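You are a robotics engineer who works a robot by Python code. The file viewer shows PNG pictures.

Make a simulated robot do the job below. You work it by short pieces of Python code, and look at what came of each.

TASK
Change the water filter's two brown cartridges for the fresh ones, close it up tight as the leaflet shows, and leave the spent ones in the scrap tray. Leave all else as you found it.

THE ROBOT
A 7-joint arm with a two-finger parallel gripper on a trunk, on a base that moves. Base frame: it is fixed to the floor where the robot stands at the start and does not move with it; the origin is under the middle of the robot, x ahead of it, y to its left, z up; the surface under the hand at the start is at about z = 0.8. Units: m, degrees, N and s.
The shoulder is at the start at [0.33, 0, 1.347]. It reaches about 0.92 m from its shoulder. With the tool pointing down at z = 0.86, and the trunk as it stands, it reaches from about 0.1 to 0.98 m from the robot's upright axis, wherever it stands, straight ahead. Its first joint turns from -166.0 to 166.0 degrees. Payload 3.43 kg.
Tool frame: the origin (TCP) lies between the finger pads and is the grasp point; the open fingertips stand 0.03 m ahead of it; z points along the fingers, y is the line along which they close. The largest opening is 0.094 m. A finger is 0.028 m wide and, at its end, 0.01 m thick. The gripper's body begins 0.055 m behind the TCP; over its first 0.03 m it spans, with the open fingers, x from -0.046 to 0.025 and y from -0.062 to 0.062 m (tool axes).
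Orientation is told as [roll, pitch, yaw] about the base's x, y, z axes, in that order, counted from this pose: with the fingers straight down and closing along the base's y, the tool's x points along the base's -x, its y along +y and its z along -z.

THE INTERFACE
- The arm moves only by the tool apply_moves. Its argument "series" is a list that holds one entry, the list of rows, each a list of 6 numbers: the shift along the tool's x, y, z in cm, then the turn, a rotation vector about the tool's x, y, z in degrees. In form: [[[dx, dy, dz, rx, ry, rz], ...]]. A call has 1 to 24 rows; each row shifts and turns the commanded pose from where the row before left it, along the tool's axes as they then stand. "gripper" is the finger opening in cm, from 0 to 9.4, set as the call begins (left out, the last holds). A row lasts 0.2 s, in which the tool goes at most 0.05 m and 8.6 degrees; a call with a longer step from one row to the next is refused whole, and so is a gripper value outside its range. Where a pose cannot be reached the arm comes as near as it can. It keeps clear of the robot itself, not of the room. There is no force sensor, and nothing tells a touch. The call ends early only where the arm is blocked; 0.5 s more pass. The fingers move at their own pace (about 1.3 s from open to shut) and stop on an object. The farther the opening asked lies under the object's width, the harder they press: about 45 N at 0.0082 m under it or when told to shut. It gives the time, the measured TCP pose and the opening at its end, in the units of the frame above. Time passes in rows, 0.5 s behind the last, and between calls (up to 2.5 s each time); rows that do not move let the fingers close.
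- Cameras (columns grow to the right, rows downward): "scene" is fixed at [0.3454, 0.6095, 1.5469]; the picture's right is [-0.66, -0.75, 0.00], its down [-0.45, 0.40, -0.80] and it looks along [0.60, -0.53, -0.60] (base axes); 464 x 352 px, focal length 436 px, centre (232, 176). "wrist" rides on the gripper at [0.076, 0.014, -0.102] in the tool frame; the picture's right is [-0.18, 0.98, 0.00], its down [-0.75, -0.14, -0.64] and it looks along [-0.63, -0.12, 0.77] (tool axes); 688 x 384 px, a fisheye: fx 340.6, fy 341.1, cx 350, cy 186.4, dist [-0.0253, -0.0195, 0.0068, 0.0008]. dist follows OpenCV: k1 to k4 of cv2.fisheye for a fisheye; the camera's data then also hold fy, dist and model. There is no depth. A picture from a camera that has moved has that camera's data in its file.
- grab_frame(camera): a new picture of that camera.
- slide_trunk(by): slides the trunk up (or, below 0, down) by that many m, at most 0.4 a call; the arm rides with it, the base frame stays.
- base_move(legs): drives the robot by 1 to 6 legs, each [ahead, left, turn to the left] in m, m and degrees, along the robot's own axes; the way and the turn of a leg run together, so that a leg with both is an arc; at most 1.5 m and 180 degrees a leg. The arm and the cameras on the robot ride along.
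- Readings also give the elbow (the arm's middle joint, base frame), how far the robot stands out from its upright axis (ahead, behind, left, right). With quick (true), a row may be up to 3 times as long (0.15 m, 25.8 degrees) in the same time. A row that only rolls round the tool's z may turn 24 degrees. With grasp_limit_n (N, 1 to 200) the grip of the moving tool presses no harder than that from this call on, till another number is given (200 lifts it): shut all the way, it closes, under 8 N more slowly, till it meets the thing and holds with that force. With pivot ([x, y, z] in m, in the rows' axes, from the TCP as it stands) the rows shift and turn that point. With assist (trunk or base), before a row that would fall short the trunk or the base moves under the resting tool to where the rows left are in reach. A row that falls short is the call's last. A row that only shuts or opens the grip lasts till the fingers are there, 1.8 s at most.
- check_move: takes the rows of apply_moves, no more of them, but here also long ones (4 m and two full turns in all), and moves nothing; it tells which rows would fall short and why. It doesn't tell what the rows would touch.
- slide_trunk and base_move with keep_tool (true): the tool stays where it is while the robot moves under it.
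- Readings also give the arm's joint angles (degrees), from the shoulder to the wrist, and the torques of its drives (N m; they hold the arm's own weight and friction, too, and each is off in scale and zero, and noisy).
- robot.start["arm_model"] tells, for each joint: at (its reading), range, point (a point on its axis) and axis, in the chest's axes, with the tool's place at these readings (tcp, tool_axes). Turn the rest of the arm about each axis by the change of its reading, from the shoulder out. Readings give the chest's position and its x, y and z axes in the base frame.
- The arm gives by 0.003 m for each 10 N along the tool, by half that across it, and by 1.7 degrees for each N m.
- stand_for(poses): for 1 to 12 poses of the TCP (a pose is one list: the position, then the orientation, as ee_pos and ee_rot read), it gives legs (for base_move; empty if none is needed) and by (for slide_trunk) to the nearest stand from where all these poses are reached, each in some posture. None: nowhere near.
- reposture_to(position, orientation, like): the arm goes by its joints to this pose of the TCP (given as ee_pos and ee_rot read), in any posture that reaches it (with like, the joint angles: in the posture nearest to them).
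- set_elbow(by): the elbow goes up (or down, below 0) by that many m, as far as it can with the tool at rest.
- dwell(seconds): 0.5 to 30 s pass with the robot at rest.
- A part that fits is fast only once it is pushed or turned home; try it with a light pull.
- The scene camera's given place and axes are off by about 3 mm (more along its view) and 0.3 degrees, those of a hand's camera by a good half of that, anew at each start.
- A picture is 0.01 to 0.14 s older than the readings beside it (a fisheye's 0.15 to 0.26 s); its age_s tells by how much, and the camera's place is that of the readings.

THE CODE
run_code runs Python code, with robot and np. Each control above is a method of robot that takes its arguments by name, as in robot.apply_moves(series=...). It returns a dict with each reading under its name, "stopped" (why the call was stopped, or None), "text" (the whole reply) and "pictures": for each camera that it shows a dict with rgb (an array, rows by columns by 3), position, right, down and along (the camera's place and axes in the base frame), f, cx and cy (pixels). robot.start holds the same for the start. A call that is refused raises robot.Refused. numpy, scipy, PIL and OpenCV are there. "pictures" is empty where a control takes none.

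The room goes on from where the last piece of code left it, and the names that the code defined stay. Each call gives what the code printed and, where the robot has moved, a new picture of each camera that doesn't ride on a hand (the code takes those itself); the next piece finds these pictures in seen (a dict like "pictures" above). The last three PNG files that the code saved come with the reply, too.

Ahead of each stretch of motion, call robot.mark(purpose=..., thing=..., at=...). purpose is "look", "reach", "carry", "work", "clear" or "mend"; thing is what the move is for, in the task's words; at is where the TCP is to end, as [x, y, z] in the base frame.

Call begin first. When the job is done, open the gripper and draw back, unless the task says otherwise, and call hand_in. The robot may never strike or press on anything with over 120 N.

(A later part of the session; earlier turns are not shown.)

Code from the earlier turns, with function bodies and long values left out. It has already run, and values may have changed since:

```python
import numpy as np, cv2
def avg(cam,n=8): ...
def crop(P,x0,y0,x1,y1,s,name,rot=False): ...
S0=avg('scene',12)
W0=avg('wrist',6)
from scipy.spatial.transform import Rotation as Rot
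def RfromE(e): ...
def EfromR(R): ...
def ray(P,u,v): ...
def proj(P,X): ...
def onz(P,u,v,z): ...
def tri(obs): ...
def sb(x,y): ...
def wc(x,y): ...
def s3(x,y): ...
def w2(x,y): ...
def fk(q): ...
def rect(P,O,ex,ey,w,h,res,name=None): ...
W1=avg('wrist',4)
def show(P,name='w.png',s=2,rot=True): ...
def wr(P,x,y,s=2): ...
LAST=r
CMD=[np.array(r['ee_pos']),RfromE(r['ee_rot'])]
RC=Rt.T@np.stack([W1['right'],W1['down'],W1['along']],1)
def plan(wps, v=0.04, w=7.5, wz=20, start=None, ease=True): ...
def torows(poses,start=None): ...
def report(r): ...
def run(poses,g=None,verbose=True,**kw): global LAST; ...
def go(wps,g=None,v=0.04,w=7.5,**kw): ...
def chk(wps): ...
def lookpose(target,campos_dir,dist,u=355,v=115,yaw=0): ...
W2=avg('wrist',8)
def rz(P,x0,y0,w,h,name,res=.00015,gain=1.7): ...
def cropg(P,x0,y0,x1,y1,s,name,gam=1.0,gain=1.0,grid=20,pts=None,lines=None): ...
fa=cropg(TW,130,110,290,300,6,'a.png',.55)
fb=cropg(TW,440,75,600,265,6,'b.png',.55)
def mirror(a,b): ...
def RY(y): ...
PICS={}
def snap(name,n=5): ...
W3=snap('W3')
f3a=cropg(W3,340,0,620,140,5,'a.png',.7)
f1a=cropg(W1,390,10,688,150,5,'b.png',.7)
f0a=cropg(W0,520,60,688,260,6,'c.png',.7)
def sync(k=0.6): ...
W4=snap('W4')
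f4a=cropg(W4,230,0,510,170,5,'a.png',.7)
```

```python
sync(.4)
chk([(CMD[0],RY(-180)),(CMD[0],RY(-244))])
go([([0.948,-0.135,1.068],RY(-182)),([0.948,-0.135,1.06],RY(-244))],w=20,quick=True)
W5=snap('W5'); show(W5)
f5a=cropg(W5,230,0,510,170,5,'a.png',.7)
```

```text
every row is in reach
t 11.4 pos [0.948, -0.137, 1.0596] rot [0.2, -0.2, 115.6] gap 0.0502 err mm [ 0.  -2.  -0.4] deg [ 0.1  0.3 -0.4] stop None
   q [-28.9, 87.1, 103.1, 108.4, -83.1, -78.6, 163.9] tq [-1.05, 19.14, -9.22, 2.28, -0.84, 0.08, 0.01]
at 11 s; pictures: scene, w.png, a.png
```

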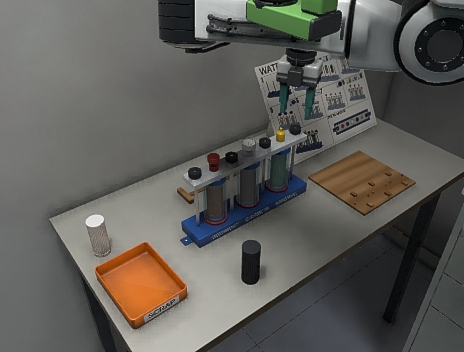

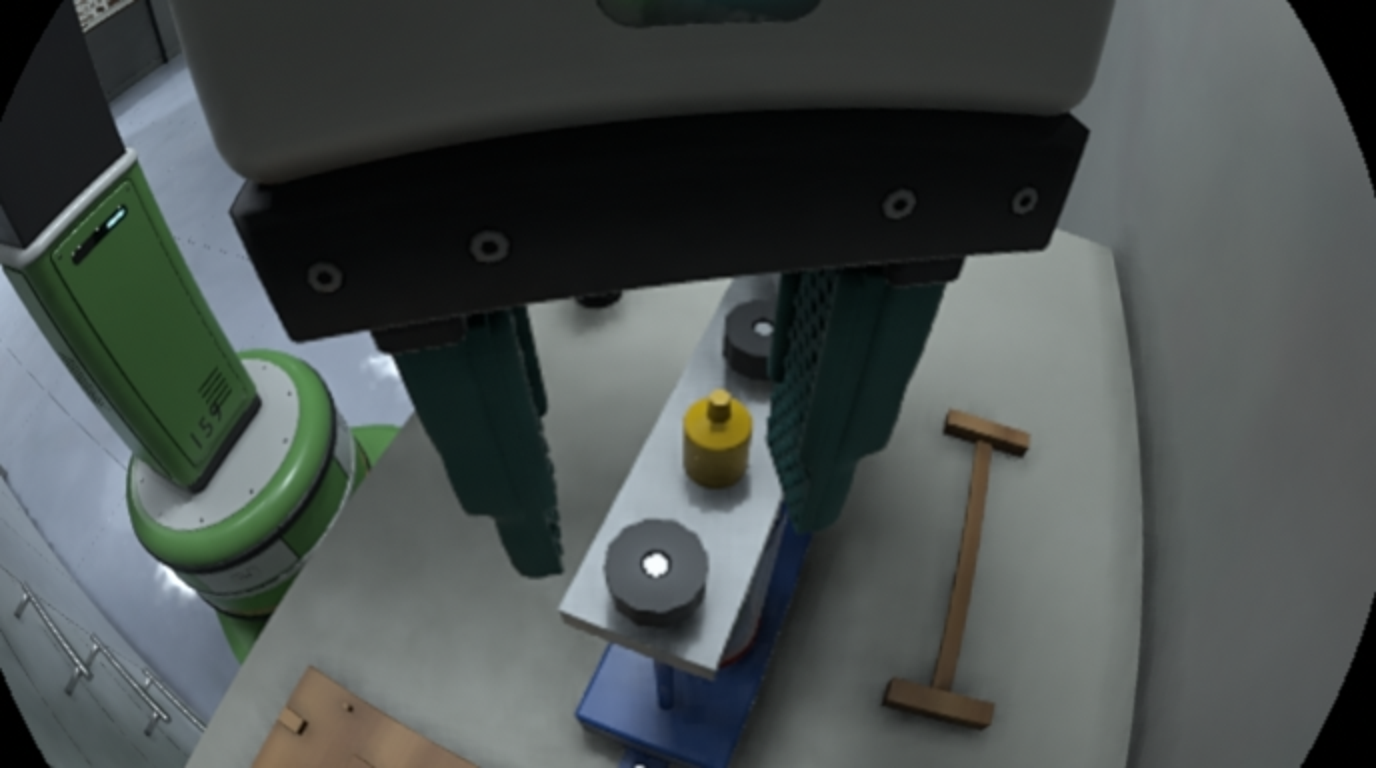

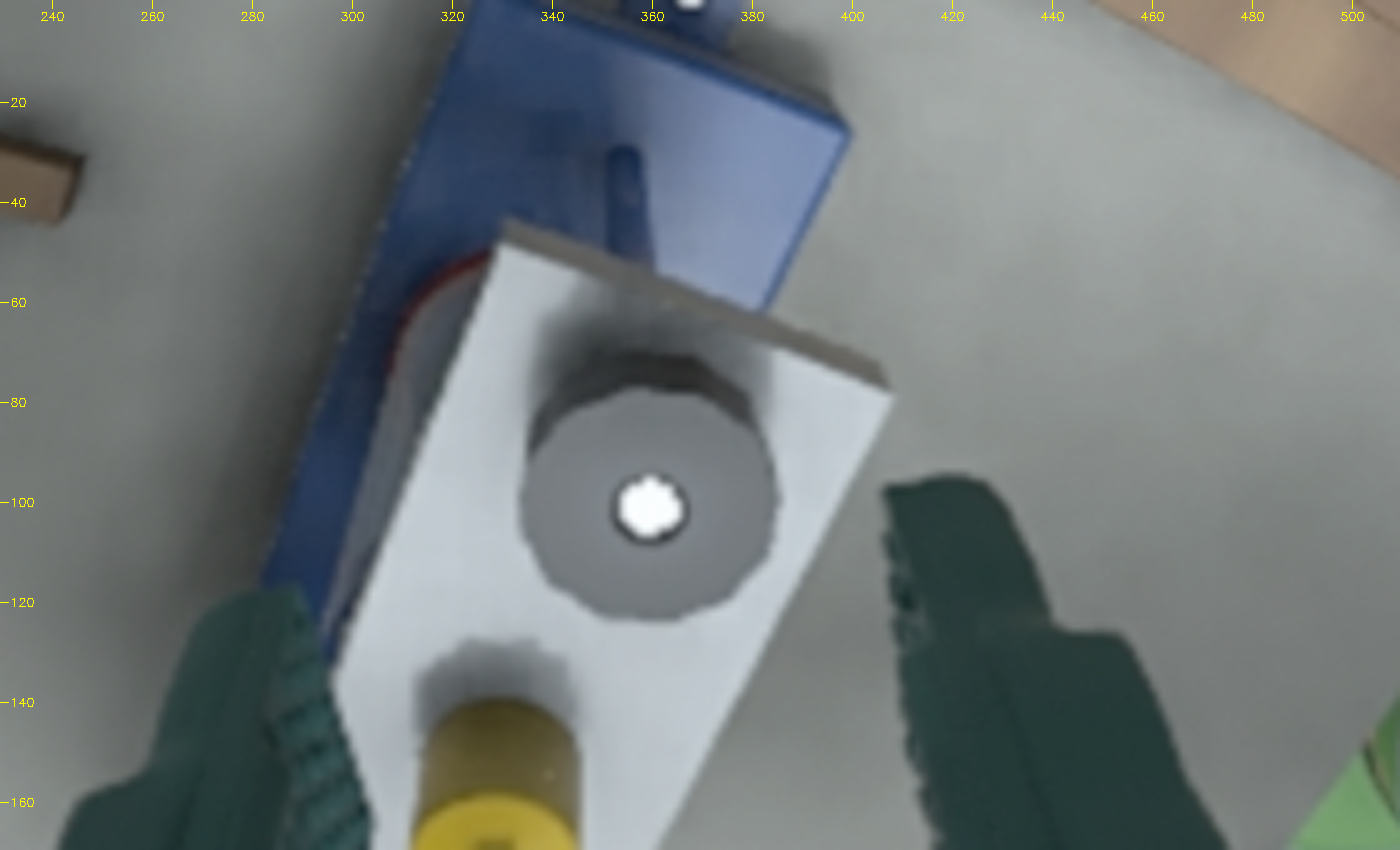

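```python
from scipy.optimize import least_squares
S0['name']='S0'; PICS['S0']=S0
for n,P in PICS.items(): P['name']=n
OBS=[]
def add(f,**kw):
    for k,xy in kw.items():
        P,u,v=f(*xy[:2]); OBS.append((k,P['name'],u,v,xy[2] if len(xy)>2 else 0.45))
add(f3a,rod4=(379,463),rod3=(951,79),ytip=(713,303),barFR=(155,357),barBR=(362,592),baseFR=(56,101,.7),screwR=(117,229),tabFR=(57,217),tabBR=(118,282),leafBL=(236,457,.8))
add(f4a,rod4=(570,451),ytip=(274,166),barFR=(503,596),barBR=(812,401),baseBR=(805,125,.7),leafBL=(953,117,.8))
add(f5a,rod4=(650,508),barBR=(499,243),barFR=(896,396),baseFR=(851,130,.7))
add(lambda x,y:wr(W5,x,y),ytip=(719,399,.7),rod3=(763,328,.6),boardFL=(311,666,.8))
add(lambda x,y:wr(W3,x,y),boardBL=(693,643,.8),boardFR=(1107,611,.8))
add(lambda x,y:wr(W4,x,y),boardFR=(668,285,1.0),leafTR=(61,143,1.0))
add(lambda x,y:wr(W2,x,y),leafTR=(828,268,1.0),leafTL=(46,441,1.))
add(lambda x,y:wr(W1,x,y),boardBL=(604,678,.8),boardBR=(897,643,.8),leafTR=(1096,181,1.),leafBR=(1054,531,1.))
add(f1a,rod3=(839,421),rod2=(1148,437),rod1=(1366,456),ytip=(679,460),gauge=(1043,456),red=(1297,480,.7),white=(1429,568),barFR=(316,269,.7),barBR=(312,497,.7),baseFR=(151,56,.8),baseBR=(157,311,.8),screwR=(95,165),baseFL=(1117,128,.7),tabFR=(61,126),tabBR=(62,199),leafBL=(79,374,.8))
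add(f0a,rod2=(451,1025),rod1=(673,974),red=(594,1045,.7),white=(788,903),black=(669,289),baseFL=(518,549,.7),barFL=(713,876,.7))
add(wc,boardFL=(788,575,.8),boardFR=(1219,533,.8),boardBL=(791,259,.8),boardBR=(1153,229,.8),screwR=(736,266,.7))
add(sb,rod1=(238,447),rod2=(533,320),rod3=(800,204),rod4=(1043,100),red=(388,328),gauge=(670,222),ytip=(928,102),baseFL=(280,992,.7),baseFR=(1134,548,.7),barFL=(240,570,.7),barBL=(140,487,.7),barFR=(1138,160,.7))
add(s3,black=(754,740),white=(285,662),boardFL=(1094,639,.8),boardFR=(1247,545,.8),boardBL=(924,531,.8),boardBR=(1079,452,.8),leafTL=(765,203,.8),leafBR=(1131,373,.8))
FING=[(fa(696,98)[1:],(1,-.0471)),(fb(88,97)[1:],(1,.0471)),(fa(801,365)[1:],(-1,-.0471)),(fb(98,412)[1:],(-1,.0471)),(f4a(298,585)[1:],(1,-.0251)),(f4a(883,487)[1:],(1,.0251))]
RC0=Rot.from_matrix(RC).as_matrix(); CAMP0=np.array([0.0761,0.0144,-0.1021])
CAL=dict(c=np.zeros(6),s=np.zeros(6),pose={})
def camof(P,c=None,dp=None,s=None):
    Q={k:P[k] for k in('f','cx','cy','fy','dist','model','rgb','name') if k in P}
    if P.get('model')=='fisheye':
        c=CAL['c'] if c is None else c
        dp=CAL['pose'].get(P.get('name'),np.zeros(6)) if dp is None else dp
        R=Rot.from_rotvec(dp[3:]).as_matrix()@P['R']; p=P['tcp']+dp[:3]
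        M=R@Rot.from_rotvec(c[3:]).as_matrix()@RC0; Q['position']=p+R@(CAMP0+c[:3])
    else:
        s=CAL['s'] if s is None else s
        M=Rot.from_rotvec(s[3:]).as_matrix()@np.stack([S0['right'],S0['down'],S0['along']],1); Q['position']=S0['position']+s[:3]
    Q['right'],Q['down'],Q['along']=M.T; return Q
TOOLP=dict(W0,tcp=np.zeros(3),R=np.eye(3),name='tool')
def bundle(verbose=True):
    cnt={}
    for o in OBS: cnt.setdefault(o[0],[]).append(o)
    names=[k for k in cnt if len(cnt[k])>1]; pn=sorted({o[1] for o in OBS if o[1][0]!='S'})
    X0=np.array([tri([(camof(PICS[o[1]]),o[2],o[3]) for o in cnt[k]])[0] for k in names])
    def unpack(x): return x[:6],x[6:12],x[12:14],x[14:14+6*len(pn)].reshape(-1,6),x[14+6*len(pn):].reshape(-1,3)
    def res(x,detail=False):
        c,s,ft,dp,X=unpack(x); cams={n:camof(PICS[n],c,dp[i]) for i,n in enumerate(pn)}; sc=camof(S0,s=s); r=[];D=[]
        for i,k in enumerate(names):
            for o in cnt[k]:
                d=proj(cams.get(o[1],sc),X[i])[0]-o[2:4]; r+=list(d/o[4]); D.append((k,o[1],d))
        T=camof(TOOLP,c,np.zeros(6))
        for uv,(sx,y) in FING:
            d=proj(T,[sx*ft[0],y,ft[1]])[0]-uv; r+=list(d/(0.8 if sx>0 else 1.5)); D.append(('fing','T',d))
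        r+=list(c[:3]/.002)+list(c[3:]/np.radians(.2))+list(s[:3]/.004)+list(s[3:]/np.radians(.3))+[(ft[0]-.0135)/.001,(ft[1]-.03)/.0007]
        for i,n in enumerate(pn): r+=list(dp[i,:3]/(.0015 if n=='W0' else .0005))+list(dp[i,3:]/np.radians(.12))
        return D if detail else np.array(r)
    x0=np.r_[CAL['c'],CAL['s'],.0135,.03,np.zeros(6*len(pn)),X0.ravel()]
    so=least_squares(res,x0,x_scale=1e-3,loss='soft_l1',f_scale=2)
    c,s,ft,dp,X=unpack(so.x); CAL['c']=c;CAL['s']=s;CAL['pose']={n:dp[i] for i,n in enumerate(pn)}
    sd=np.sqrt(np.diag(np.linalg.inv(so.jac.T@so.jac))); sX=unpack(sd)[4]
    PT.update({k:X[i] for i,k in enumerate(names)})
    if verbose:
        print('cam',c[:3]*1000,np.degrees(c[3:]),'sd',sd[:3]*1000,'scene',s[:3]*1000,np.degrees(s[3:]),'ft',ft,'cost',so.cost,len(so.fun)-len(so.x))
        for n in pn: print(n,CAL['pose'][n][:3]*1000,np.degrees(CAL['pose'][n][3:]))
        for i,k in enumerate(names): print(k,X[i],(sX[i]*1000).round(1))
        for k,n,d in res(so.x,True):
            if np.hypot(*d)>1.0: print('  res',k,n,d)
PT={}
bundle()
```

```text
cam [ 0.9613 -1.5471  0.4427] [-0.2436  0.0669 -0.1919] sd [0.5133 0.3863 0.8349] scene [-0.3952  1.8147 -2.9063] [ 0.262   0.0155 -0.3642] ft [0.0135 0.0298] cost 103.3929420586352 94
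W0 [ 1.054  -0.1926  0.2227] [ 0.0126  0.0137 -0.0835]
W1 [-3.4859  0.0126  0.0322] [ 0.0025  0.2757 -0.0255]
W2 [ 0.0191  0.1884 -0.35  ] [0.033  0.0577 0.0439]
W3 [ 0.7836 -4.9561  0.2284] [-0.0539 -0.3367  0.0632]
W4 [ 0.2563  0.6683 -0.2629] [-0.0776  0.0702 -0.1984]
W5 [-0.0272  0.2261  0.3709] [-0.0394 -0.0484  0.7808]
rod4 [ 0.9428 -0.1345  0.9902] [0.4 0.4 1.1]
rod3 [ 0.9527 -0.0343  0.9883] [0.7 0.8 1.3]
ytip [ 0.9473 -0.0849  1.0067] [0.4 0.5 1.1]
barFR [ 0.916  -0.1499  0.9728] [0.4 0.5 1.2]
barBR [ 0.966  -0.1545  0.9726] [0.4 0.5 1.3]
baseFR [ 0.9021 -0.1539  0.8267] [0.7 0.7 2.4]
screwR [ 0.9395 -0.1702  0.8022] [1.1 0.7 2.8]
tabFR [ 0.9273 -0.1785  0.8   ] [1.1 0.7 3.5]
tabBR [ 0.9506 -0.1808  0.7975] [1.2 0.8 3.7]
leafBL [ 1.0053 -0.1853  0.8054] [1.3 1.3 4.3]
baseBR [ 0.9798 -0.1607  0.825 ] [0.9 0.9 3.2]
boardFL [ 0.738  -0.1858  0.8052] [1.2 1.6 2.4]
boardBL [ 0.9358 -0.204   0.8042] [1.3 0.9 2.7]
boardFR [ 0.7208 -0.4053  0.804 ] [1.3 1.7 2.5]
leafTR [ 1.1216 -0.6162  1.0632] [2.9 2.8 1.7]
leafTL [ 1.1596 -0.2012  1.0612] [2.3 1.9 1.7]
boardBR [ 0.917  -0.4215  0.8061] [1.9 1.9 3.6]
leafBR [ 0.9712 -0.6005  0.8049] [3.6 6.7 7.1]
rod2 [0.9594 0.0657 0.9888] [1.  1.1 1.5]
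rod1 [0.9672 0.1654 0.9883] [1.2 1.4 1.5]
gauge [0.9553 0.0163 1.0032] [1.  1.1 1.5]
red [0.9641 0.1142 1.0054] [1.3 1.4 1.6]
white [1.0742 0.3654 0.8934] [2.  1.9 2.1]
baseFL [0.9288 0.1903 0.8271] [1.6 1.7 2.2]
black [0.7894 0.1639 0.8924] [1.3 1.5 1.8]
barFL [0.9443 0.1844 0.9716] [1.9 1.8 2.1]
  res ytip W5 [0.9138 1.4375]
  res barFR W4 [-1.0475 -0.1697]
  res leafBL W3 [ 4.6392 -2.0739]
  res leafBL W4 [0.196  1.3612]
  res leafBL W1 [-1.2836  0.5201]
  res boardFL W5 [ 1.2244 -1.4979]
  res boardFL W0 [2.0846 0.2902]
  res boardFL S0 [-0.5522  1.1521]
  res boardBL W3 [0.645  0.8197]
  res boardFR W4 [-0.8226  0.8226]
  res leafTR W4 [0.9044 0.6498]
  res leafTR W2 [ 0.7055 -1.4096]
  res leafTR W1 [-2.2873  0.5311]
  res fing T [0.8174 1.4279]
  res fing T [ 1.4796 -0.2543]
  res fing T [-1.2313  0.1501]
at 11 s; pictures: none, as the robot has not moved
```

```python
for n,P in PICS.items():
    if n[0]=='W':
        M=np.stack([P['right'],P['down'],P['along']],1)
        print(n,(P['position']-(P['tcp']+P['R']@CAMP0))*1000, np.degrees(Rot.from_matrix(M@(P['R']@RC0).T).as_rotvec()))
r=robot.grab_frame(camera='wrist'); print(r['text']); print(r.keys())
for n,P in PICS.items():
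    if 'q' in P:
        p,R,_,_=fk(P['q']); print(n,p+np.array([0.5831,0.0397,1.348])-P['tcp'],EfromR(R))
```

```text
W0 [ 0.3031 -1.2668  0.233 ] [0.0002 0.1161 0.032 ]
W1 [0.025  0.2328 0.2   ] [-0.  0. -0.]
W2 [-0.2672  0.1121  1.2762] [-0.0084 -0.0401  0.1614]
W3 [ 0.3255 -0.7903  0.6749] [-0.0433  0.017   0.1532]
W4 [-0.9793  0.5851 -0.6232] [-0.1028  0.0282  0.1464]
W5 [-0.3707  2.2186 -0.1834] [-0.0595 -0.1004  0.0807]
taken
dict_keys(['stopped', 'text', 'taken', 'pictures'])
W3 [0.0013 0.0003 0.0134] [  0.0629  -0.2801 -35.3139]
W4 [0.0005 0.0011 0.0003] [  -0.3818    0.0131 -119.8426]
W5 [ 0.002   0.0021 -0.0133] [  0.0622  -0.0936 115.5859]
at 11 s; pictures: none, as the robot has not moved
```

```python
for i in range(3):
    P=robot.grab_frame(camera='wrist')['pictures']['wrist']; print(P['position'],P['right'],P['along'])
print(W5['position'])
CAMP0=np.array([0.076,0.014,-0.102])
def setpose(P):
    M=np.stack([P['right'],P['down'],P['along']],1); P['R']=Rot.from_matrix(M@RC0.T).as_matrix(); P['tcp']=P['position']-P['R']@CAMP0
for n,P in PICS.items():
    if n[0]=='W':
        setpose(P); print(n,P['tcp'],EfromR(P['R']),(P['tcp']-P['cmd'][0])*1000 if 'cmd' in P else '')
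def snap(name,n=5):
    P=avg('wrist',n); setpose(P); P['name']=name; P['cmd']=(CMD[0].copy(),CMD[1].copy()); P['gap']=LAST['finger_gap']; P['q']=LAST['joint angles']; PICS[name]=P
    print(name,'tcp',P['tcp'],EfromR(P['R']).round(2),'-cmd',((P['tcp']-CMD[0])*1000).round(1)); return P
CAL['pose']={}
bundle()
```

```text
[ 0.968  -0.2098  1.1613] [-0.9663 -0.2575  0.0015] [-0.1665  0.6205 -0.7664]
[ 0.968  -0.2098  1.1613] [-0.9663 -0.2575  0.0015] [-0.1665  0.6205 -0.7664]
[ 0.968  -0.2098  1.1613] [-0.9663 -0.2575  0.0015] [-0.1665  0.6205 -0.7664]
[ 0.968  -0.2098  1.1613]
W0 [ 0.6265 -0.282   1.1805] [0.0004 0.0161 0.132 ] 
W1 [ 0.8781 -0.243   1.1806] [-0.   0.   0.1] 
W2 [ 0.9576 -0.4623  1.0915] [  0.0019 -27.1409 -14.0395] 
W3 [ 0.8994 -0.1492  1.1013] [  0.0548  -0.311  -35.1465] [-0.6074  0.7632  1.3007]
W4 [ 0.9482 -0.1359  1.0749] [  -0.2735   -0.1033 -119.6537] [ 0.2183 -0.9386 -0.0948]
W5 [ 0.9474 -0.1352  1.0594] [  0.1352  -0.1029 115.6809] [-0.6145 -0.1794 -0.5961]
cam [ 1.3445 -1.2807  0.1341] [-0.2849  0.0554 -0.2186] sd [0.5159 0.3895 0.8325] scene [-0.6797  1.6865 -2.5408] [ 0.2578 -0.0002 -0.3308] ft [0.0136 0.0298] cost 98.8381488396252 94
W0 [1.8318 0.3469 0.7634] [ 0.0314 -0.0282 -0.0619]
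W1 [-3.0487  0.0561  0.0909] [-0.0214  0.2718 -0.0058]
W2 [ 0.006   0.1911 -0.4032] [0.0385 0.0663 0.043 ]
W3 [ 0.6486 -4.1888  0.0306] [-0.0365 -0.277   0.0493]
W4 [ 0.1597  0.8602 -0.2111] [-0.0701  0.0755 -0.2308]
W5 [0.0794 0.0128 0.4562] [-0.0571 -0.0485  0.7425]
rod4 [ 0.9427 -0.1338  0.9914] [0.4 0.5 1.1]
rod3 [ 0.9525 -0.0336  0.9891] [0.7 0.8 1.3]
ytip [ 0.9471 -0.0843  1.0078] [0.4 0.6 1.1]
barFR [ 0.9161 -0.1491  0.9739] [0.4 0.5 1.2]
barBR [ 0.9658 -0.1536  0.9739] [0.4 0.5 1.3]
baseFR [ 0.9022 -0.1532  0.8278] [0.7 0.7 2.4]
screwR [ 0.9395 -0.1695  0.803 ] [1.  0.7 2.8]
tabFR [ 0.9273 -0.1778  0.8013] [1.1 0.7 3.5]
tabBR [ 0.9506 -0.1801  0.7986] [1.2 0.8 3.6]
leafBL [ 1.0049 -0.1845  0.8072] [1.3 1.3 4.2]
baseBR [ 0.9795 -0.1601  0.8269] [0.9 0.9 3.2]
boardFL [ 0.7382 -0.1852  0.8057] [1.3 1.6 2.5]
boardBL [ 0.936  -0.2034  0.805 ] [1.3 1.  2.7]
boardFR [ 0.7213 -0.4053  0.8047] [1.3 1.7 2.5]
leafTR [ 1.1221 -0.615   1.0643] [3.  2.8 1.7]
leafTL [ 1.1585 -0.1994  1.0628] [2.3 1.9 1.7]
boardBR [ 0.9173 -0.4208  0.8067] [1.9 2.  3.6]
leafBR [ 0.9713 -0.599   0.8063] [3.6 6.7 7.1]
rod2 [0.9592 0.0662 0.9898] [1.  1.2 1.5]
rod1 [0.9669 0.1659 0.9893] [1.2 1.4 1.5]
gauge [0.9551 0.0168 1.0042] [1.  1.1 1.5]
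red [0.9639 0.1147 1.0063] [1.3 1.4 1.6]
white [1.0736 0.3658 0.8946] [2.  1.9 2.1]
baseFL [0.9285 0.1908 0.8282] [1.6 1.7 2.2]
black [0.7891 0.1644 0.8934] [1.3 1.5 1.8]
barFL [0.944  0.1848 0.9725] [1.9 1.8 2.1]
  res ytip W5 [0.8483 1.5804]
  res barFR W4 [-1.1156 -0.1589]
  res leafBL W3 [ 4.4139 -1.9185]
  res leafBL W4 [0.1736 1.3098]
  res leafBL W1 [-1.294   0.5045]
  res boardFL W5 [ 1.3343 -1.5895]
  res boardFL W0 [2.243  0.3163]
  res boardFL S0 [-0.6148  1.2848]
  res boardBL W3 [0.6243 0.792 ]
  res boardFR W4 [-0.8919  0.6728]
  res leafTR W4 [0.8413 0.744 ]
  res leafTR W2 [ 0.6813 -1.7602]
  res leafTR W1 [-2.2465  0.8252]
  res fing T [1.1162 1.7208]
  res fing T [ 1.6439 -0.2507]
  res fing T [-1.2592  0.203 ]
at 11 s; pictures: none, as the robot has not moved
```

```python
Wn=avg('wrist',5)
a=cv2.cvtColor(W5['rgb'],cv2.COLOR_RGB2GRAY).astype(np.float32); b=cv2.cvtColor(Wn['rgb'],cv2.COLOR_RGB2GRAY).astype(np.float32)
for (x0,y0,x1,y1) in [(320,40,400,130),(160,10,260,70),(560,100,660,220)]:
    print(cv2.phaseCorrelate(a[y0:y1,x0:x1].copy(),b[y0:y1,x0:x1].copy(),cv2.createHanningWindow((x1-x0,y1-y0),cv2.CV_32F)))
print(np.abs(a-b).mean())
OBS[:]=[o for o in OBS if not(o[0]=='leafBL' and o[1]=='W3')]
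for k in ['rod4','ytip','barFR','barBR','rod3']:
    for o in OBS:
        if o[0]==k:
            z={'rod4':.990,'rod3':.990,'ytip':1.0075}.get(k,.9735)
            print(k,o[1],onz(camof(PICS[o[1]],dp=np.zeros(6)),o[2],o[3],z),onz(PICS[o[1]],o[2],o[3],z))
```

```text
((0.001488043960755192, -0.06351553404776666), 0.9722700852817959)
((-0.0830655631767172, -0.07029645567355303), 0.9314376748402914)
((-0.0205940475378128, -0.0004436284233335641), 0.9571953547795614)
1.2489932
rod4 W3 [ 0.9422 -0.1298  0.99  ] [ 0.9435 -0.1309  0.99  ]
rod4 W4 [ 0.9422 -0.135   0.99  ] [ 0.9415 -0.1364  0.99  ]
rod4 W5 [ 0.9422 -0.1332  0.99  ] [ 0.9415 -0.1318  0.99  ]
rod4 S0 [ 0.9438 -0.1337  0.99  ] [ 0.9552 -0.1423  0.99  ]
ytip W3 [ 0.946  -0.08    1.0075] [ 0.9474 -0.0811  1.0075]
ytip W4 [ 0.9463 -0.0851  1.0075] [ 0.9458 -0.0864  1.0075]
ytip W5 [ 0.9484 -0.0855  1.0075] [ 0.9477 -0.0839  1.0075]
ytip W1 [ 0.9523 -0.0841  1.0075] [ 0.9542 -0.085   1.0075]
ytip S0 [ 0.9474 -0.0835  1.0075] [ 0.9585 -0.0915  1.0075]
barFR W3 [ 0.9146 -0.1447  0.9735] [ 0.9158 -0.1458  0.9735]
barFR W4 [ 0.9164 -0.1508  0.9735] [ 0.9154 -0.1521  0.9735]
barFR W5 [ 0.9157 -0.1482  0.9735] [ 0.9149 -0.1468  0.9735]
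barFR W1 [ 0.9199 -0.1498  0.9735] [ 0.9218 -0.1506  0.9735]
barFR S0 [ 0.9171 -0.1501  0.9735] [ 0.9283 -0.159   0.9735]
barBR W3 [ 0.9649 -0.1488  0.9735] [ 0.9662 -0.1501  0.9735]
barBR W4 [ 0.9657 -0.1546  0.9735] [ 0.9648 -0.156   0.9735]
barBR W5 [ 0.9653 -0.1541  0.9735] [ 0.9645 -0.1527  0.9735]
barBR W1 [ 0.9707 -0.1528  0.9735] [ 0.9726 -0.1537  0.9735]
rod3 W3 [ 0.9509 -0.0297  0.99  ] [ 0.9524 -0.0309  0.99  ]
rod3 W5 [ 0.9541 -0.035   0.99  ] [ 0.9537 -0.0331  0.99  ]
rod3 W1 [ 0.9554 -0.034   0.99  ] [ 0.9574 -0.0353  0.99  ]
rod3 S0 [ 0.9518 -0.0342  0.99  ] [ 0.9622 -0.0412  0.99  ]
at 11 s; pictures: none, as the robot has not moved
```

```python
r=robot.dwell(seconds=0.5); LAST=r; print(r['text'])
Wn=snap('W5b')
b=cv2.cvtColor(Wn['rgb'],cv2.COLOR_RGB2GRAY).astype(np.float32)
for (x0,y0,x1,y1) in [(320,40,400,130),(160,10,260,70),(560,100,660,220)]:
    print(cv2.phaseCorrelate(a[y0:y1,x0:x1].copy(),b[y0:y1,x0:x1].copy(),cv2.createHanningWindow((x1-x0,y1-y0),cv2.CV_32F)))
print(Wn['age_s'],W5['age_s'])
```

```text
clock: 11.9
ee_pos: [0.9479, -0.1365, 1.0596]
ee_rot: [0.0, -0.1, 115.9]
finger_gap: 0.0502
joint angles: [-28.9, 87.1, 103.1, 108.5, -83.1, -78.6, 163.7]
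joint torques: [-0.79, 19.73, -9.95, 2.54, -0.85, -0.03, -0.09]
elbow: [0.9236, 0.1871, 1.3323]
trunk travel left (down, up): [-0.556, 0.054]
robot x, y, heading: [0.2501, 0.0416, 0.1]
stands out: [0.804, 0.45, 0.313, 0.308]
chest position: [0.5808, 0.0391, 1.3615]
chest axes: [[1.0, -0.0003, -0.0002], [0.0003, 1.0, 0.0], [0.0002, 0.0, 1.0]]
W5b tcp [ 0.9466 -0.1359  1.0596] [  0.11  -0.19 115.82] -cmd [-1.4 -0.9 -0.4]
((0.6911645517601528, 0.5594196724484135), 1.0503625607490539)
((0.6192484087202104, 5.047360168038928), 0.7335967256228129)
((6.215482548089561, -8.378093452119671), 0.7696054795583089)
0.237 0.227
at 12 s; pictures: scene
```

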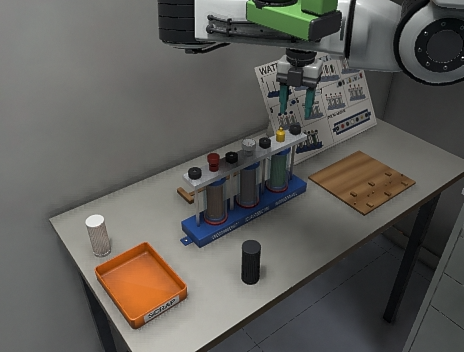

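```python
W5b=Wn
f5a=cropg(W5b,280,0,480,240,5,'a.png',.7)
f5b=cropg(W5b,150,0,290,200,6,'b.png',.7)
f5c=cropg(W5b,420,0,620,100,6,'c.png',.7)
```

```text
at 12 s; pictures: a.png, b.png, c.png
```

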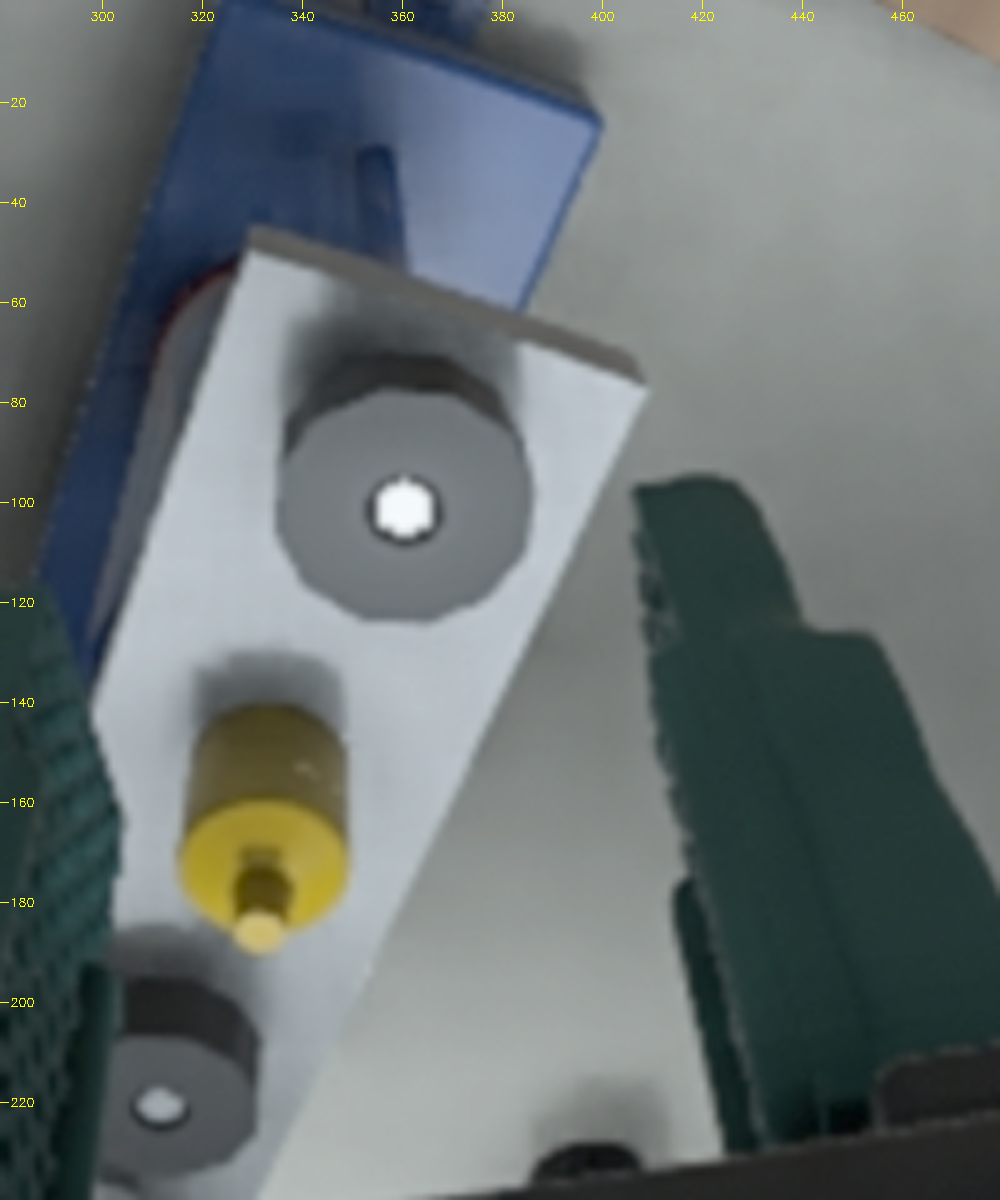

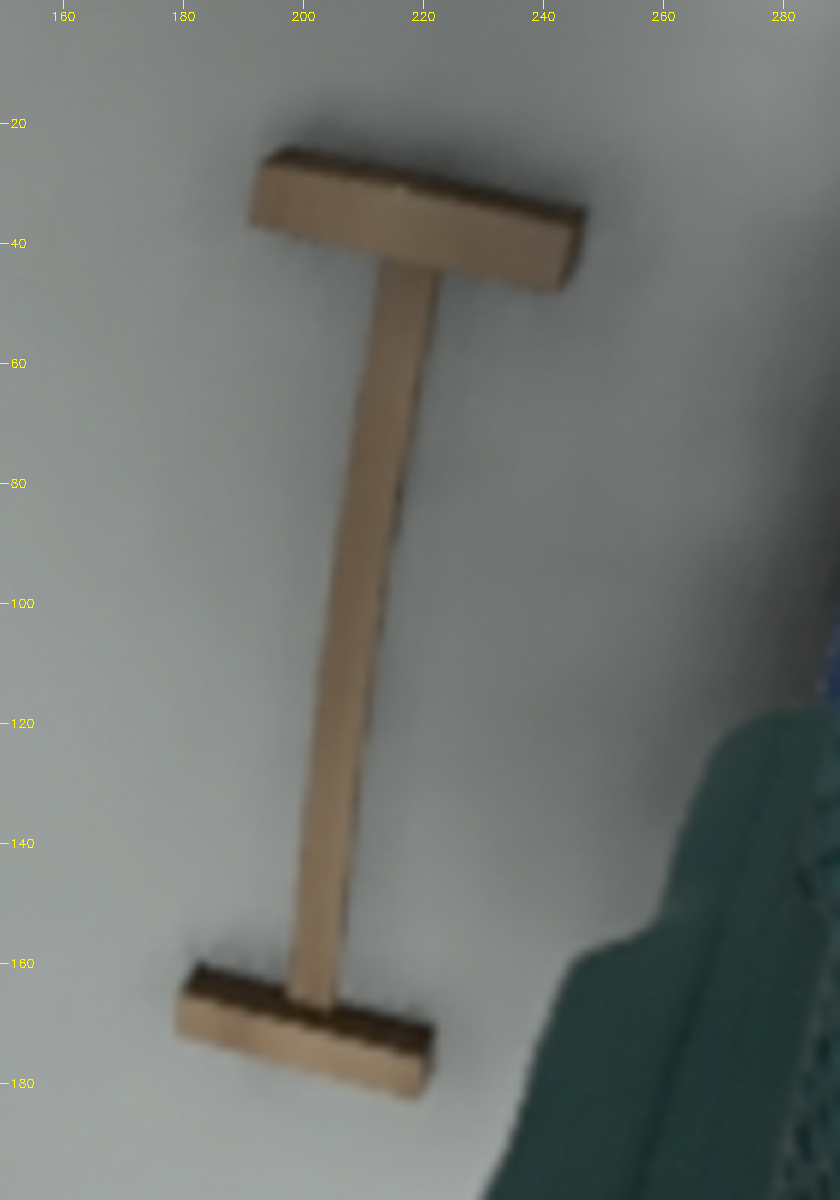

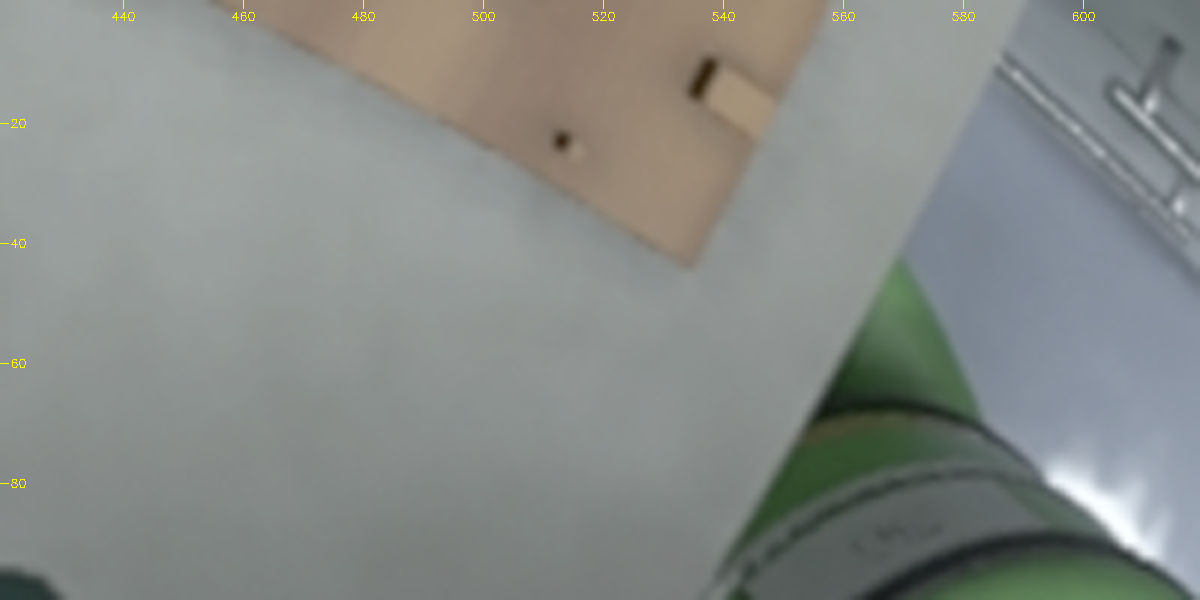

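```python
add(f5a,rod4=(405,510),barBR=(249,250),barFR=(650,388),baseFR=(603,123,.7),ytip=(259,932),rod3=(161,1105))
add(f5c,boardFL=(693,269,.6))
add(f5b,restLB=(176,1033,.8),restLB2=(182,993,.8),restRB=(248,225,.8),restRF=(562,293,.8),restLF=(420,1100,.8))
add(f3a,restLB=(1303,178,.8),restLB2=(1277,195,.8),restRB=(780,520,.8))
add(f1a,restLB=(860,629,.8),restLB2=(833,630,.8))
add(sb,restLB=(97,593,.8),restLB2=(127,577,.8))
def lagvec(a,b):
    A,B=PICS[a],PICS[b]; d=np.r_[B['tcp']-A['tcp'],Rot.from_matrix(B['R']@A['R'].T).as_rotvec()]
    return d/np.linalg.norm(d*np.r_[1,1,1,.2,.2,.2])
LAG={'W1':lagvec('W0','W1'),'W2':lagvec('W1','W2'),'W3':lagvec('W2','W3'),'W4':lagvec('W3','W4'),'W5':lagvec('W4','W5')}
def bundle(verbose=True,only=None):
    cnt={}
    for o in OBS: cnt.setdefault(o[0],[]).append(o)
    names=[k for k in cnt if len(cnt[k])>1]; pn=sorted({o[1] for o in OBS if o[1][0]!='S'})
    X0=np.array([tri([(camof(PICS[o[1]]),o[2],o[3]) for o in cnt[k]])[0] for k in names])
    def unpack(x): return x[:6],x[6:12],x[12:14],x[14:14+6*len(pn)].reshape(-1,6),x[14+6*len(pn):].reshape(-1,3)
    def res(x,detail=False):
        c,s,ft,dp,X=unpack(x); cams={n:camof(PICS[n],c,dp[i]) for i,n in enumerate(pn)}; sc=camof(S0,s=s); r=[];D=[]
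        for i,k in enumerate(names):
            for o in cnt[k]:
                d=proj(cams.get(o[1],sc),X[i])[0]-o[2:4]; r+=list(d/o[4]); D.append((k,o[1],d))
        T=camof(TOOLP,c,np.zeros(6))
        for uv,(sx,y) in FING:
            d=proj(T,[sx*ft[0],y,ft[1]])[0]-uv; r+=list(d/(0.8 if sx>0 else 1.5)); D.append(('fing','T',d))
        r+=list(c[:3]/.002)+list(c[3:]/np.radians(.2))+list(s[:3]/.004)+list(s[3:]/np.radians(.3))+[(ft[0]-.0135)/.001,(ft[1]-.03)/.0007]
        for i,n in enumerate(pn):
            sg=np.r_[[.0007 if n in LAG else .0005]*3,[np.radians(.12)]*3]; z=dp[i]/sg
            if n in LAG:
                l=LAG[n]/sg; l/=np.linalg.norm(l); z=z-0.92*l*(l@z)
            r+=list(z)
        return D if detail else np.array(r)
    x0=np.r_[CAL['c'],CAL['s'],.0135,.03,np.array([CAL['pose'].get(n,np.zeros(6)) for n in pn]).ravel(),X0.ravel()]
    so=least_squares(res,x0,x_scale=1e-3,loss='soft_l1',f_scale=2)
    c,s,ft,dp,X=unpack(so.x); CAL['c']=c;CAL['s']=s;CAL['pose']={n:dp[i] for i,n in enumerate(pn)}
    sd=np.sqrt(np.diag(np.linalg.inv(so.jac.T@so.jac))); sX=unpack(sd)[4]
    PT.update({k:X[i] for i,k in enumerate(names)})
    if verbose:
        print('cam',c[:3]*1000,np.degrees(c[3:]),'sd',sd[:3]*1000,'scene',s[:3]*1000,np.degrees(s[3:]),'ft',ft,'cost',so.cost,len(so.fun)-len(so.x))
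        for n in pn: print(n,(CAL['pose'][n][:3]*1000).round(1),np.degrees(CAL['pose'][n][3:]).round(2))
        for i,k in enumerate(names):
            if only is None or any(k.startswith(z) for z in only): print(k,X[i],(sX[i]*1000).round(1))
        for k,n,d in res(so.x,True):
            if np.hypot(*d)>1.0: print('  res',k,n,d)
bundle()
```

```text
cam [ 1.8151 -1.0043  0.1024] [-0.2105 -0.0729 -0.1247] sd [0.4889 0.338  0.8281] scene [-0.6407 -0.35   -3.3526] [ 0.2772 -0.0292 -0.3646] ft [0.0137 0.0298] cost 33.99268931798529 117
W0 [ 0.2 -0.   0.2] [ 0.03 -0.1  -0.01]
W1 [-5.9 -0.5  0.2] [-0.01  0.01  0.04]
W2 [-1.8  4.7  1.5] [0.1  0.61 0.29]
W3 [ 0.1 -4.6 -0.7] [-0.16 -0.34  0.37]
W4 [-0.3  0.5 -0.1] [-0.03  0.01 -0.26]
W5 [-0.4 -0.6  0.6] [-0.03  0.05  2.26]
W5b [ 0.9 -0.1  0. ] [-0.01 -0.06 -0.04]
rod4 [ 0.942  -0.1342  0.9912] [0.4 0.4 1.1]
rod3 [ 0.95   -0.0351  0.9907] [0.6 0.7 1.1]
ytip [ 0.9461 -0.0846  1.0074] [0.5 0.5 1. ]
barFR [ 0.9155 -0.1499  0.9732] [0.4 0.4 1.2]
barBR [ 0.9654 -0.1538  0.9739] [0.4 0.4 1.2]
baseFR [ 0.9018 -0.1543  0.828 ] [0.6 0.6 2.1]
screwR [ 0.9391 -0.1707  0.8039] [1.  0.7 2.6]
tabFR [ 0.9268 -0.1789  0.8026] [1.  0.7 3.4]
tabBR [ 0.9501 -0.1812  0.7998] [1.1 0.7 3.5]
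baseBR [ 0.9789 -0.1606  0.8269] [0.9 0.9 3. ]
leafBL [ 1.0048 -0.1836  0.8068] [1.1 1.  3.4]
boardFL [ 0.7377 -0.1885  0.8053] [1.  0.9 1.9]
boardBL [ 0.9357 -0.2045  0.8053] [1.2 0.9 2.6]
boardFR [ 0.721  -0.4066  0.805 ] [1.2 1.6 2.2]
leafTR [ 1.119  -0.6103  1.066 ] [3.5 4.4 1.8]
leafTL [ 1.1527 -0.1965  1.0643] [3.5 3.2 1.8]
boardBR [ 0.9167 -0.422   0.807 ] [1.9 1.8 3.5]
leafBR [ 0.9715 -0.6023  0.8047] [3.6 6.7 7.1]
rod2 [0.9577 0.0652 0.9904] [1.  1.1 1.4]
rod1 [0.9654 0.1647 0.99  ] [1.2 1.3 1.4]
gauge [0.9534 0.0161 1.0047] [0.9 1.1 1.4]
red [0.9623 0.1137 1.0069] [1.2 1.3 1.5]
white [1.0725 0.3641 0.8956] [1.8 1.8 1.9]
baseFL [0.9279 0.1894 0.8287] [1.5 1.7 2.1]
black [0.7884 0.163  0.8935] [1.2 1.4 1.7]
barFL [0.9428 0.1835 0.973 ] [1.9 1.7 2. ]
restLB [1.1331 0.1078 0.8121] [1.7 1.7 2.5]
restLB2 [1.1315 0.0953 0.8124] [1.7 1.7 2.5]
restRB [ 1.1169 -0.0912  0.8117] [2.5 1.4 4.5]
  res barFR W1 [0.6422 0.9237]
  res boardFL S0 [-0.1499  1.0101]
  res leafTR W4 [0.6381 1.0133]
  res fing T [1.5514 1.9484]
  res fing T [ 1.7882 -0.194 ]
  res fing T [-1.2909  0.1871]
at 12 s; pictures: none, as the robot has not moved
```

```python
def C(n): return camof(PICS[n])
def on(f,x,y,z):
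    P,u,v=f(x,y); return onz(C(P['name']),u,v,z)
c4=PT['rod4']
for xy in [(535,490),(522,553),(483,597),(426,623),(360,618),(307,583),(277,525),(283,459),(320,413),(383,388),(449,391),(508,430)]:
    X=on(f5a,*xy,.991)-c4; print(round(np.hypot(*X[:2])*1000,1),round(np.degrees(np.arctan2(X[1],X[0]))%30,1),end=' | ')
print()
for z in [.9735,.975,.977,.979]: print(z,np.hypot(*(on(f5a,405,352,z)-c4)[:2]))
print('hole',np.linalg.norm(on(f5a,365,512,.991)-on(f5a,444,510,.991)),'rod',np.linalg.norm(on(f4a,543,451,.991)-on(f4a,597,451,.991)))
print('yellow',np.linalg.norm(on(f5a,179,862,.997)-on(f5a,351,862,.997)))
print('gauge',np.linalg.norm(on(f1a,1058,391,1.005)-on(f1a,1028,521,1.005)),'red',np.linalg.norm(on(f1a,1305,430,1.007)-on(f1a,1289,528,1.007)))
for z in [.960,.962,.964,.966]: print(z,on(f5a,254,224,z)-PT['barBR'])
```

```text
14.5 25.2 | 14.3 23.1 | 14.3 24.4 | 14.8 25.5 | 14.8 25.7 | 14.3 25.7 | 14.3 22.9 | 14.7 20.3 | 14.8 23.6 | 14.8 25.0 | 14.9 27.6 | 14.7 26.7 | 
0.9735 0.012207069628093769
0.975 0.012764549546544003
0.977 0.013508456334658676
0.979 0.01425295063560964
hole 0.00871716842800469 rod 0.006361729555034243
yellow 0.021025762353533546
gauge 0.032611731541780986 red 0.028294782433712633
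0.96 [-0.0002  0.0008 -0.0139]
0.962 [-0.0001  0.0002 -0.0119]
0.964 [-0.0001 -0.0004 -0.0099]
0.966 [-0.0001 -0.001  -0.0079]
at 12 s; pictures: none, as the robot has not moved
```

```python
def hold(n=1): return [(CMD[0].copy(),CMD[1].copy())]*n
def gos(wps,g=None,v=0.04,w=8.4,settle=1,**kw):
    ps=plan(wps,v,w); return run(ps+[ps[-1]]*settle,g,**kw)
def circ(c,r,n=48): 
    t=np.linspace(0,2*np.pi,n+1); return np.array(c)+np.stack([r*np.cos(t),r*np.sin(t),0*t],1)
def intool(P,u,v,z):
    # point on the horizontal plane z, told in tool axes (mm)
    X=onz(camof(P,dp=np.zeros(6)),u,v,z); return X,(P['R'].T@(X-P['tcp'])*1000).round(1)
robot.mark(purpose='reach',thing='right-hand nut of the water filter',at=[0.942,-0.134,1.007])
gos([([0.9422,-0.1338,1.032],RY(-230.4)),([0.9422,-0.1338,1.007],RY(-230.4),0.0125)],g=4.0)
P=snap('W6'); f=cropg(P,270,60,450,240,6,'a.png',.7,lines=[proj(C('W6'),circ(c4,.0146)),proj(C('W6'),circ(c4,.0035))])
```

```text
t 13.0 pos [0.9423, -0.1334, 1.0051] rot [0.2, -0.2, 129.5] gap 0.0402 err mm [ 0.1  0.4 -1.9] deg [ 0.   0.3 -0.1] stop None
   q [-28.9, 81.5, 106.8, 106.6, -77.1, -76.6, 150.1] tq [-0.64, 19.0, -9.0, 3.47, -0.82, 0.01, 0.02]
W6 tcp [ 0.9428 -0.1356  1.0086] [  0.22  -0.27 129.61] -cmd [ 0.6 -1.8  1.6]
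at 13 s; pictures: scene, a.png
```

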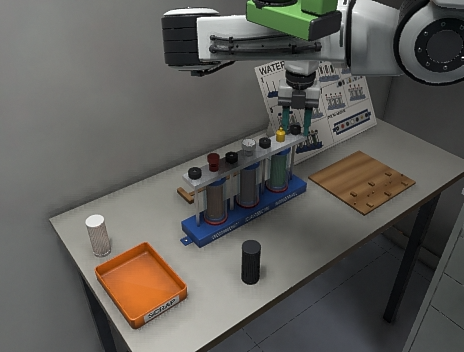

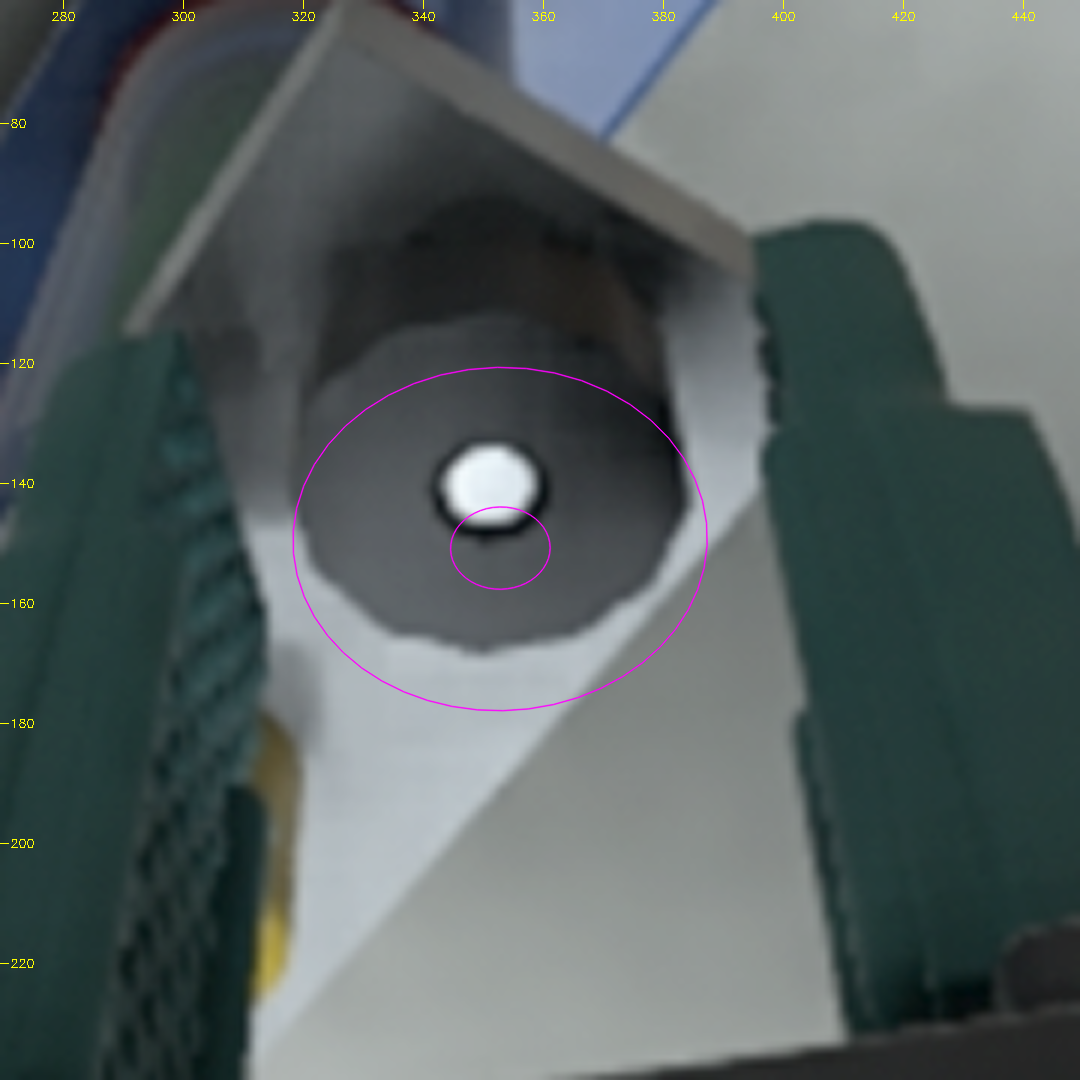

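```python
print(LAST['text'])
r=robot.dwell(seconds=0.5); LAST=r; report(r); print(r['chest position'])
P=snap('W6'); f=cropg(P,270,60,450,240,6,'a.png',.7,lines=[proj(C('W6'),circ(c4,.0146)),proj(C('W6'),circ(c4,.0035))])
```

```text
clock: 13.0
ee_pos: [0.9423, -0.1334, 1.0051]
ee_rot: [0.2, -0.2, 129.5]
finger_gap: 0.0402
joint angles: [-28.9, 81.5, 106.8, 106.6, -77.1, -76.6, 150.1]
joint torques: [-0.64, 19.0, -9.0, 3.47, -0.82, 0.01, 0.02]
elbow: [0.9185, 0.182, 1.2944]
joints allow a turn about the tool's z of: [20.0, -340.0]
trunk travel left (down, up): [-0.548, 0.062]
robot x, y, heading: [0.2501, 0.0416, 0.1]
stands out: [0.799, 0.45, 0.313, 0.308]
chest position: [0.5809, 0.0391, 1.3615]
chest axes: [[1.0, -0.0003, -0.0002], [0.0003, 1.0, 0.0], [0.0002, 0.0, 1.0]]
t 13.5 pos [0.9422, -0.1332, 1.0053] rot [0.2, -0.2, 129.4] gap 0.0402 err mm [ 0.   0.6 -1.7] deg [ 0.   0.3 -0.2] stop None
   q [-28.9, 81.6, 106.8, 106.6, -77.0, -76.6, 150.1] tq [-0.88, 19.5, -9.32, 3.11, -0.96, -0.03, -0.07]
[0.5808, 0.0391, 1.3615]
W6 tcp [ 0.9427 -0.1355  1.0089] [  0.2   -0.25 129.56] -cmd [ 0.5 -1.7  1.9]
at 13 s; pictures: scene, a.png
```

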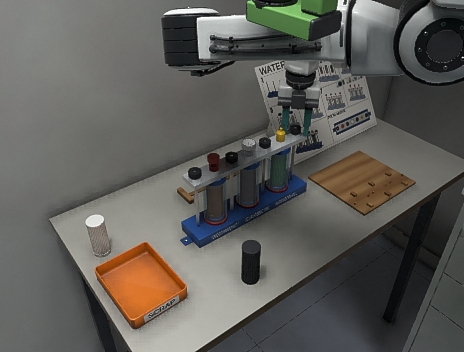

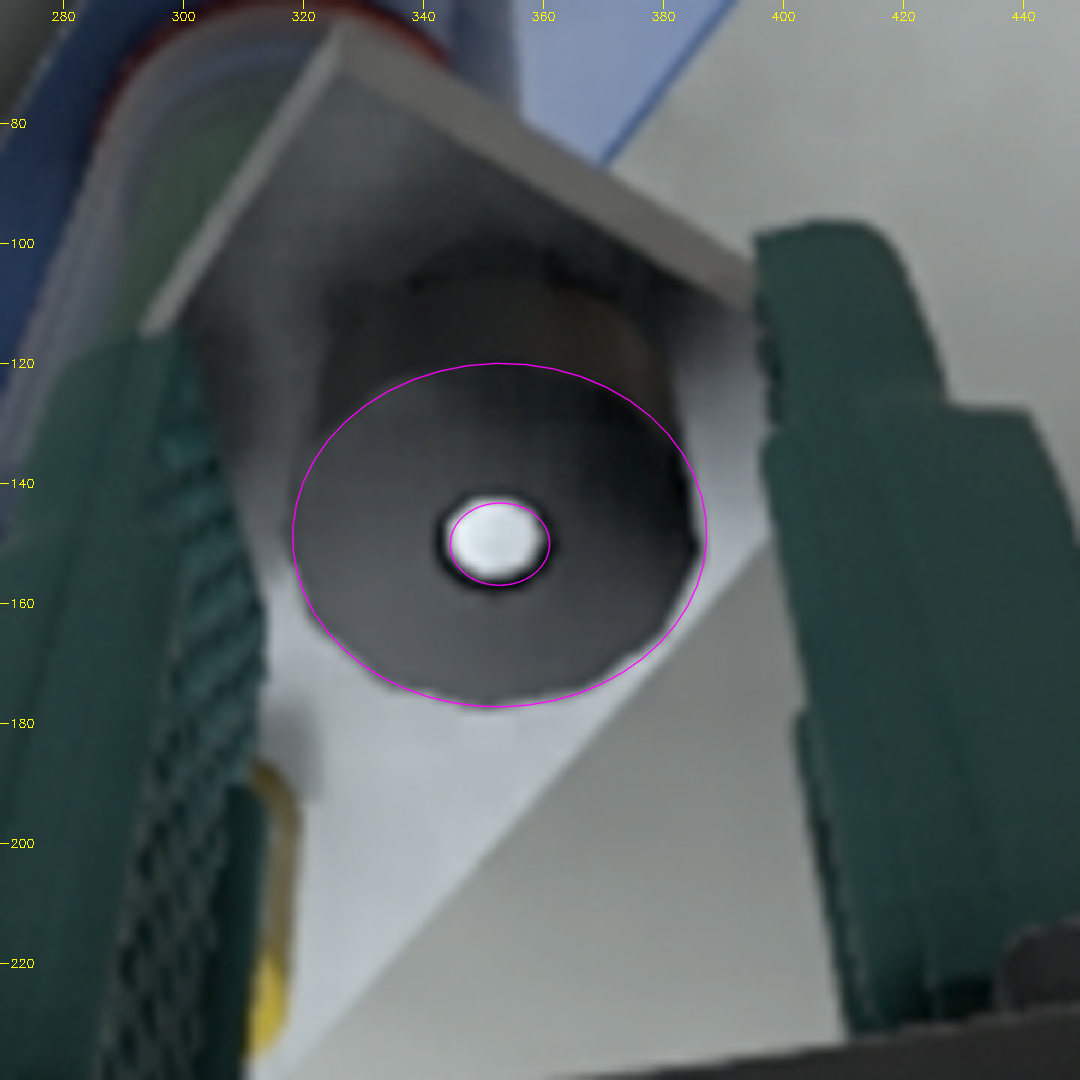

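```python
LOG=[]
def run(poses,g=None,verbose=True,**kw):
    global LAST
    for i in range(0,len(poses),24):
        ch=poses[i:i+24]; a=dict(kw)
        if g is not None: a['gripper']=g
        r=robot.apply_moves(series=[torows(ch)],**a); LAST=r; CMD[0],CMD[1]=ch[-1]
        LOG.append((CMD[0].copy(),CMD[1].copy(),np.array(r['ee_pos']),RfromE(r['ee_rot']),r['finger_gap'],r['joint angles'],r['joint torques']))
        if r['stopped']: print(r['text']); break
    if verbose: report(r)
    return r
def grip(g,**kw): return run(hold(1),g,**kw)
def look(name,n=5,wait=True):
    global LAST
    if wait: LAST=robot.dwell(seconds=0.5)
    return snap(name,n)
YAW=-230.4
def turn(dy,step=15,dz=0,**kw):
    global YAW
    n=int(np.ceil(abs(dy)/step)); p=CMD[0].copy()
    ps=[(p+[0,0,dz*i/n],RY(YAW+dy*i/n)) for i in range(1,n+1)]; YAW+=dy
    if dz and step>8.5: kw['quick']=True
    return run(ps,**kw)
robot.mark(purpose='work',thing='right-hand nut of the water filter',at=CMD[0].tolist())
grip(0)
P=snap('W7'); f=cropg(P,290,80,420,200,5,'a.png',.7)
turn(15,step=7.5)
turn(105)
P=look('W8'); f=cropg(P,290,80,420,200,5,'b.png',.7)
```

```text
t 14.2 pos [0.9424, -0.1332, 1.005] rot [0.2, -0.2, 129.5] gap 0.0271 err mm [ 0.2  0.6 -2. ] deg [ 0.   0.3 -0.1] stop None
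   q [-28.9, 81.5, 106.8, 106.6, -77.0, -76.6, 150.1] tq [-0.4, 19.74, -9.01, 3.3, -0.81, -0.1, -0.06]
W7 tcp [ 0.9429 -0.1354  1.0085] [  0.16  -0.25 129.57] -cmd [ 0.7 -1.6  1.5]
t 15.4 pos [0.9423, -0.1332, 1.0051] rot [0.3, -0.2, 144.4] gap 0.027 err mm [ 0.1  0.6 -1.9] deg [-0.1  0.3 -0.2] stop None
   q [-29.5, 80.0, 105.6, 106.7, -76.0, -78.2, 135.6] tq [-0.95, 19.92, -9.47, 3.13, -0.69, -0.3, -0.19]
t 17.3 pos [0.9424, -0.1337, 1.0054] rot [0.3, -0.3, -110.1] gap 0.027 err mm [ 0.2  0.1 -1.6] deg [-0.4 -0.2  0.3] stop None
   q [-32.5, 69.3, 96.8, 107.5, -68.3, -89.7, 33.9] tq [-2.45, 19.05, -9.21, 4.03, -0.96, -1.18, -0.12]
W8 tcp [ 0.944  -0.1343  1.0064] [   0.26   -0.32 -109.87] -cmd [ 1.8 -0.5 -0.6]
at 18 s; pictures: scene, a.png, b.png
```

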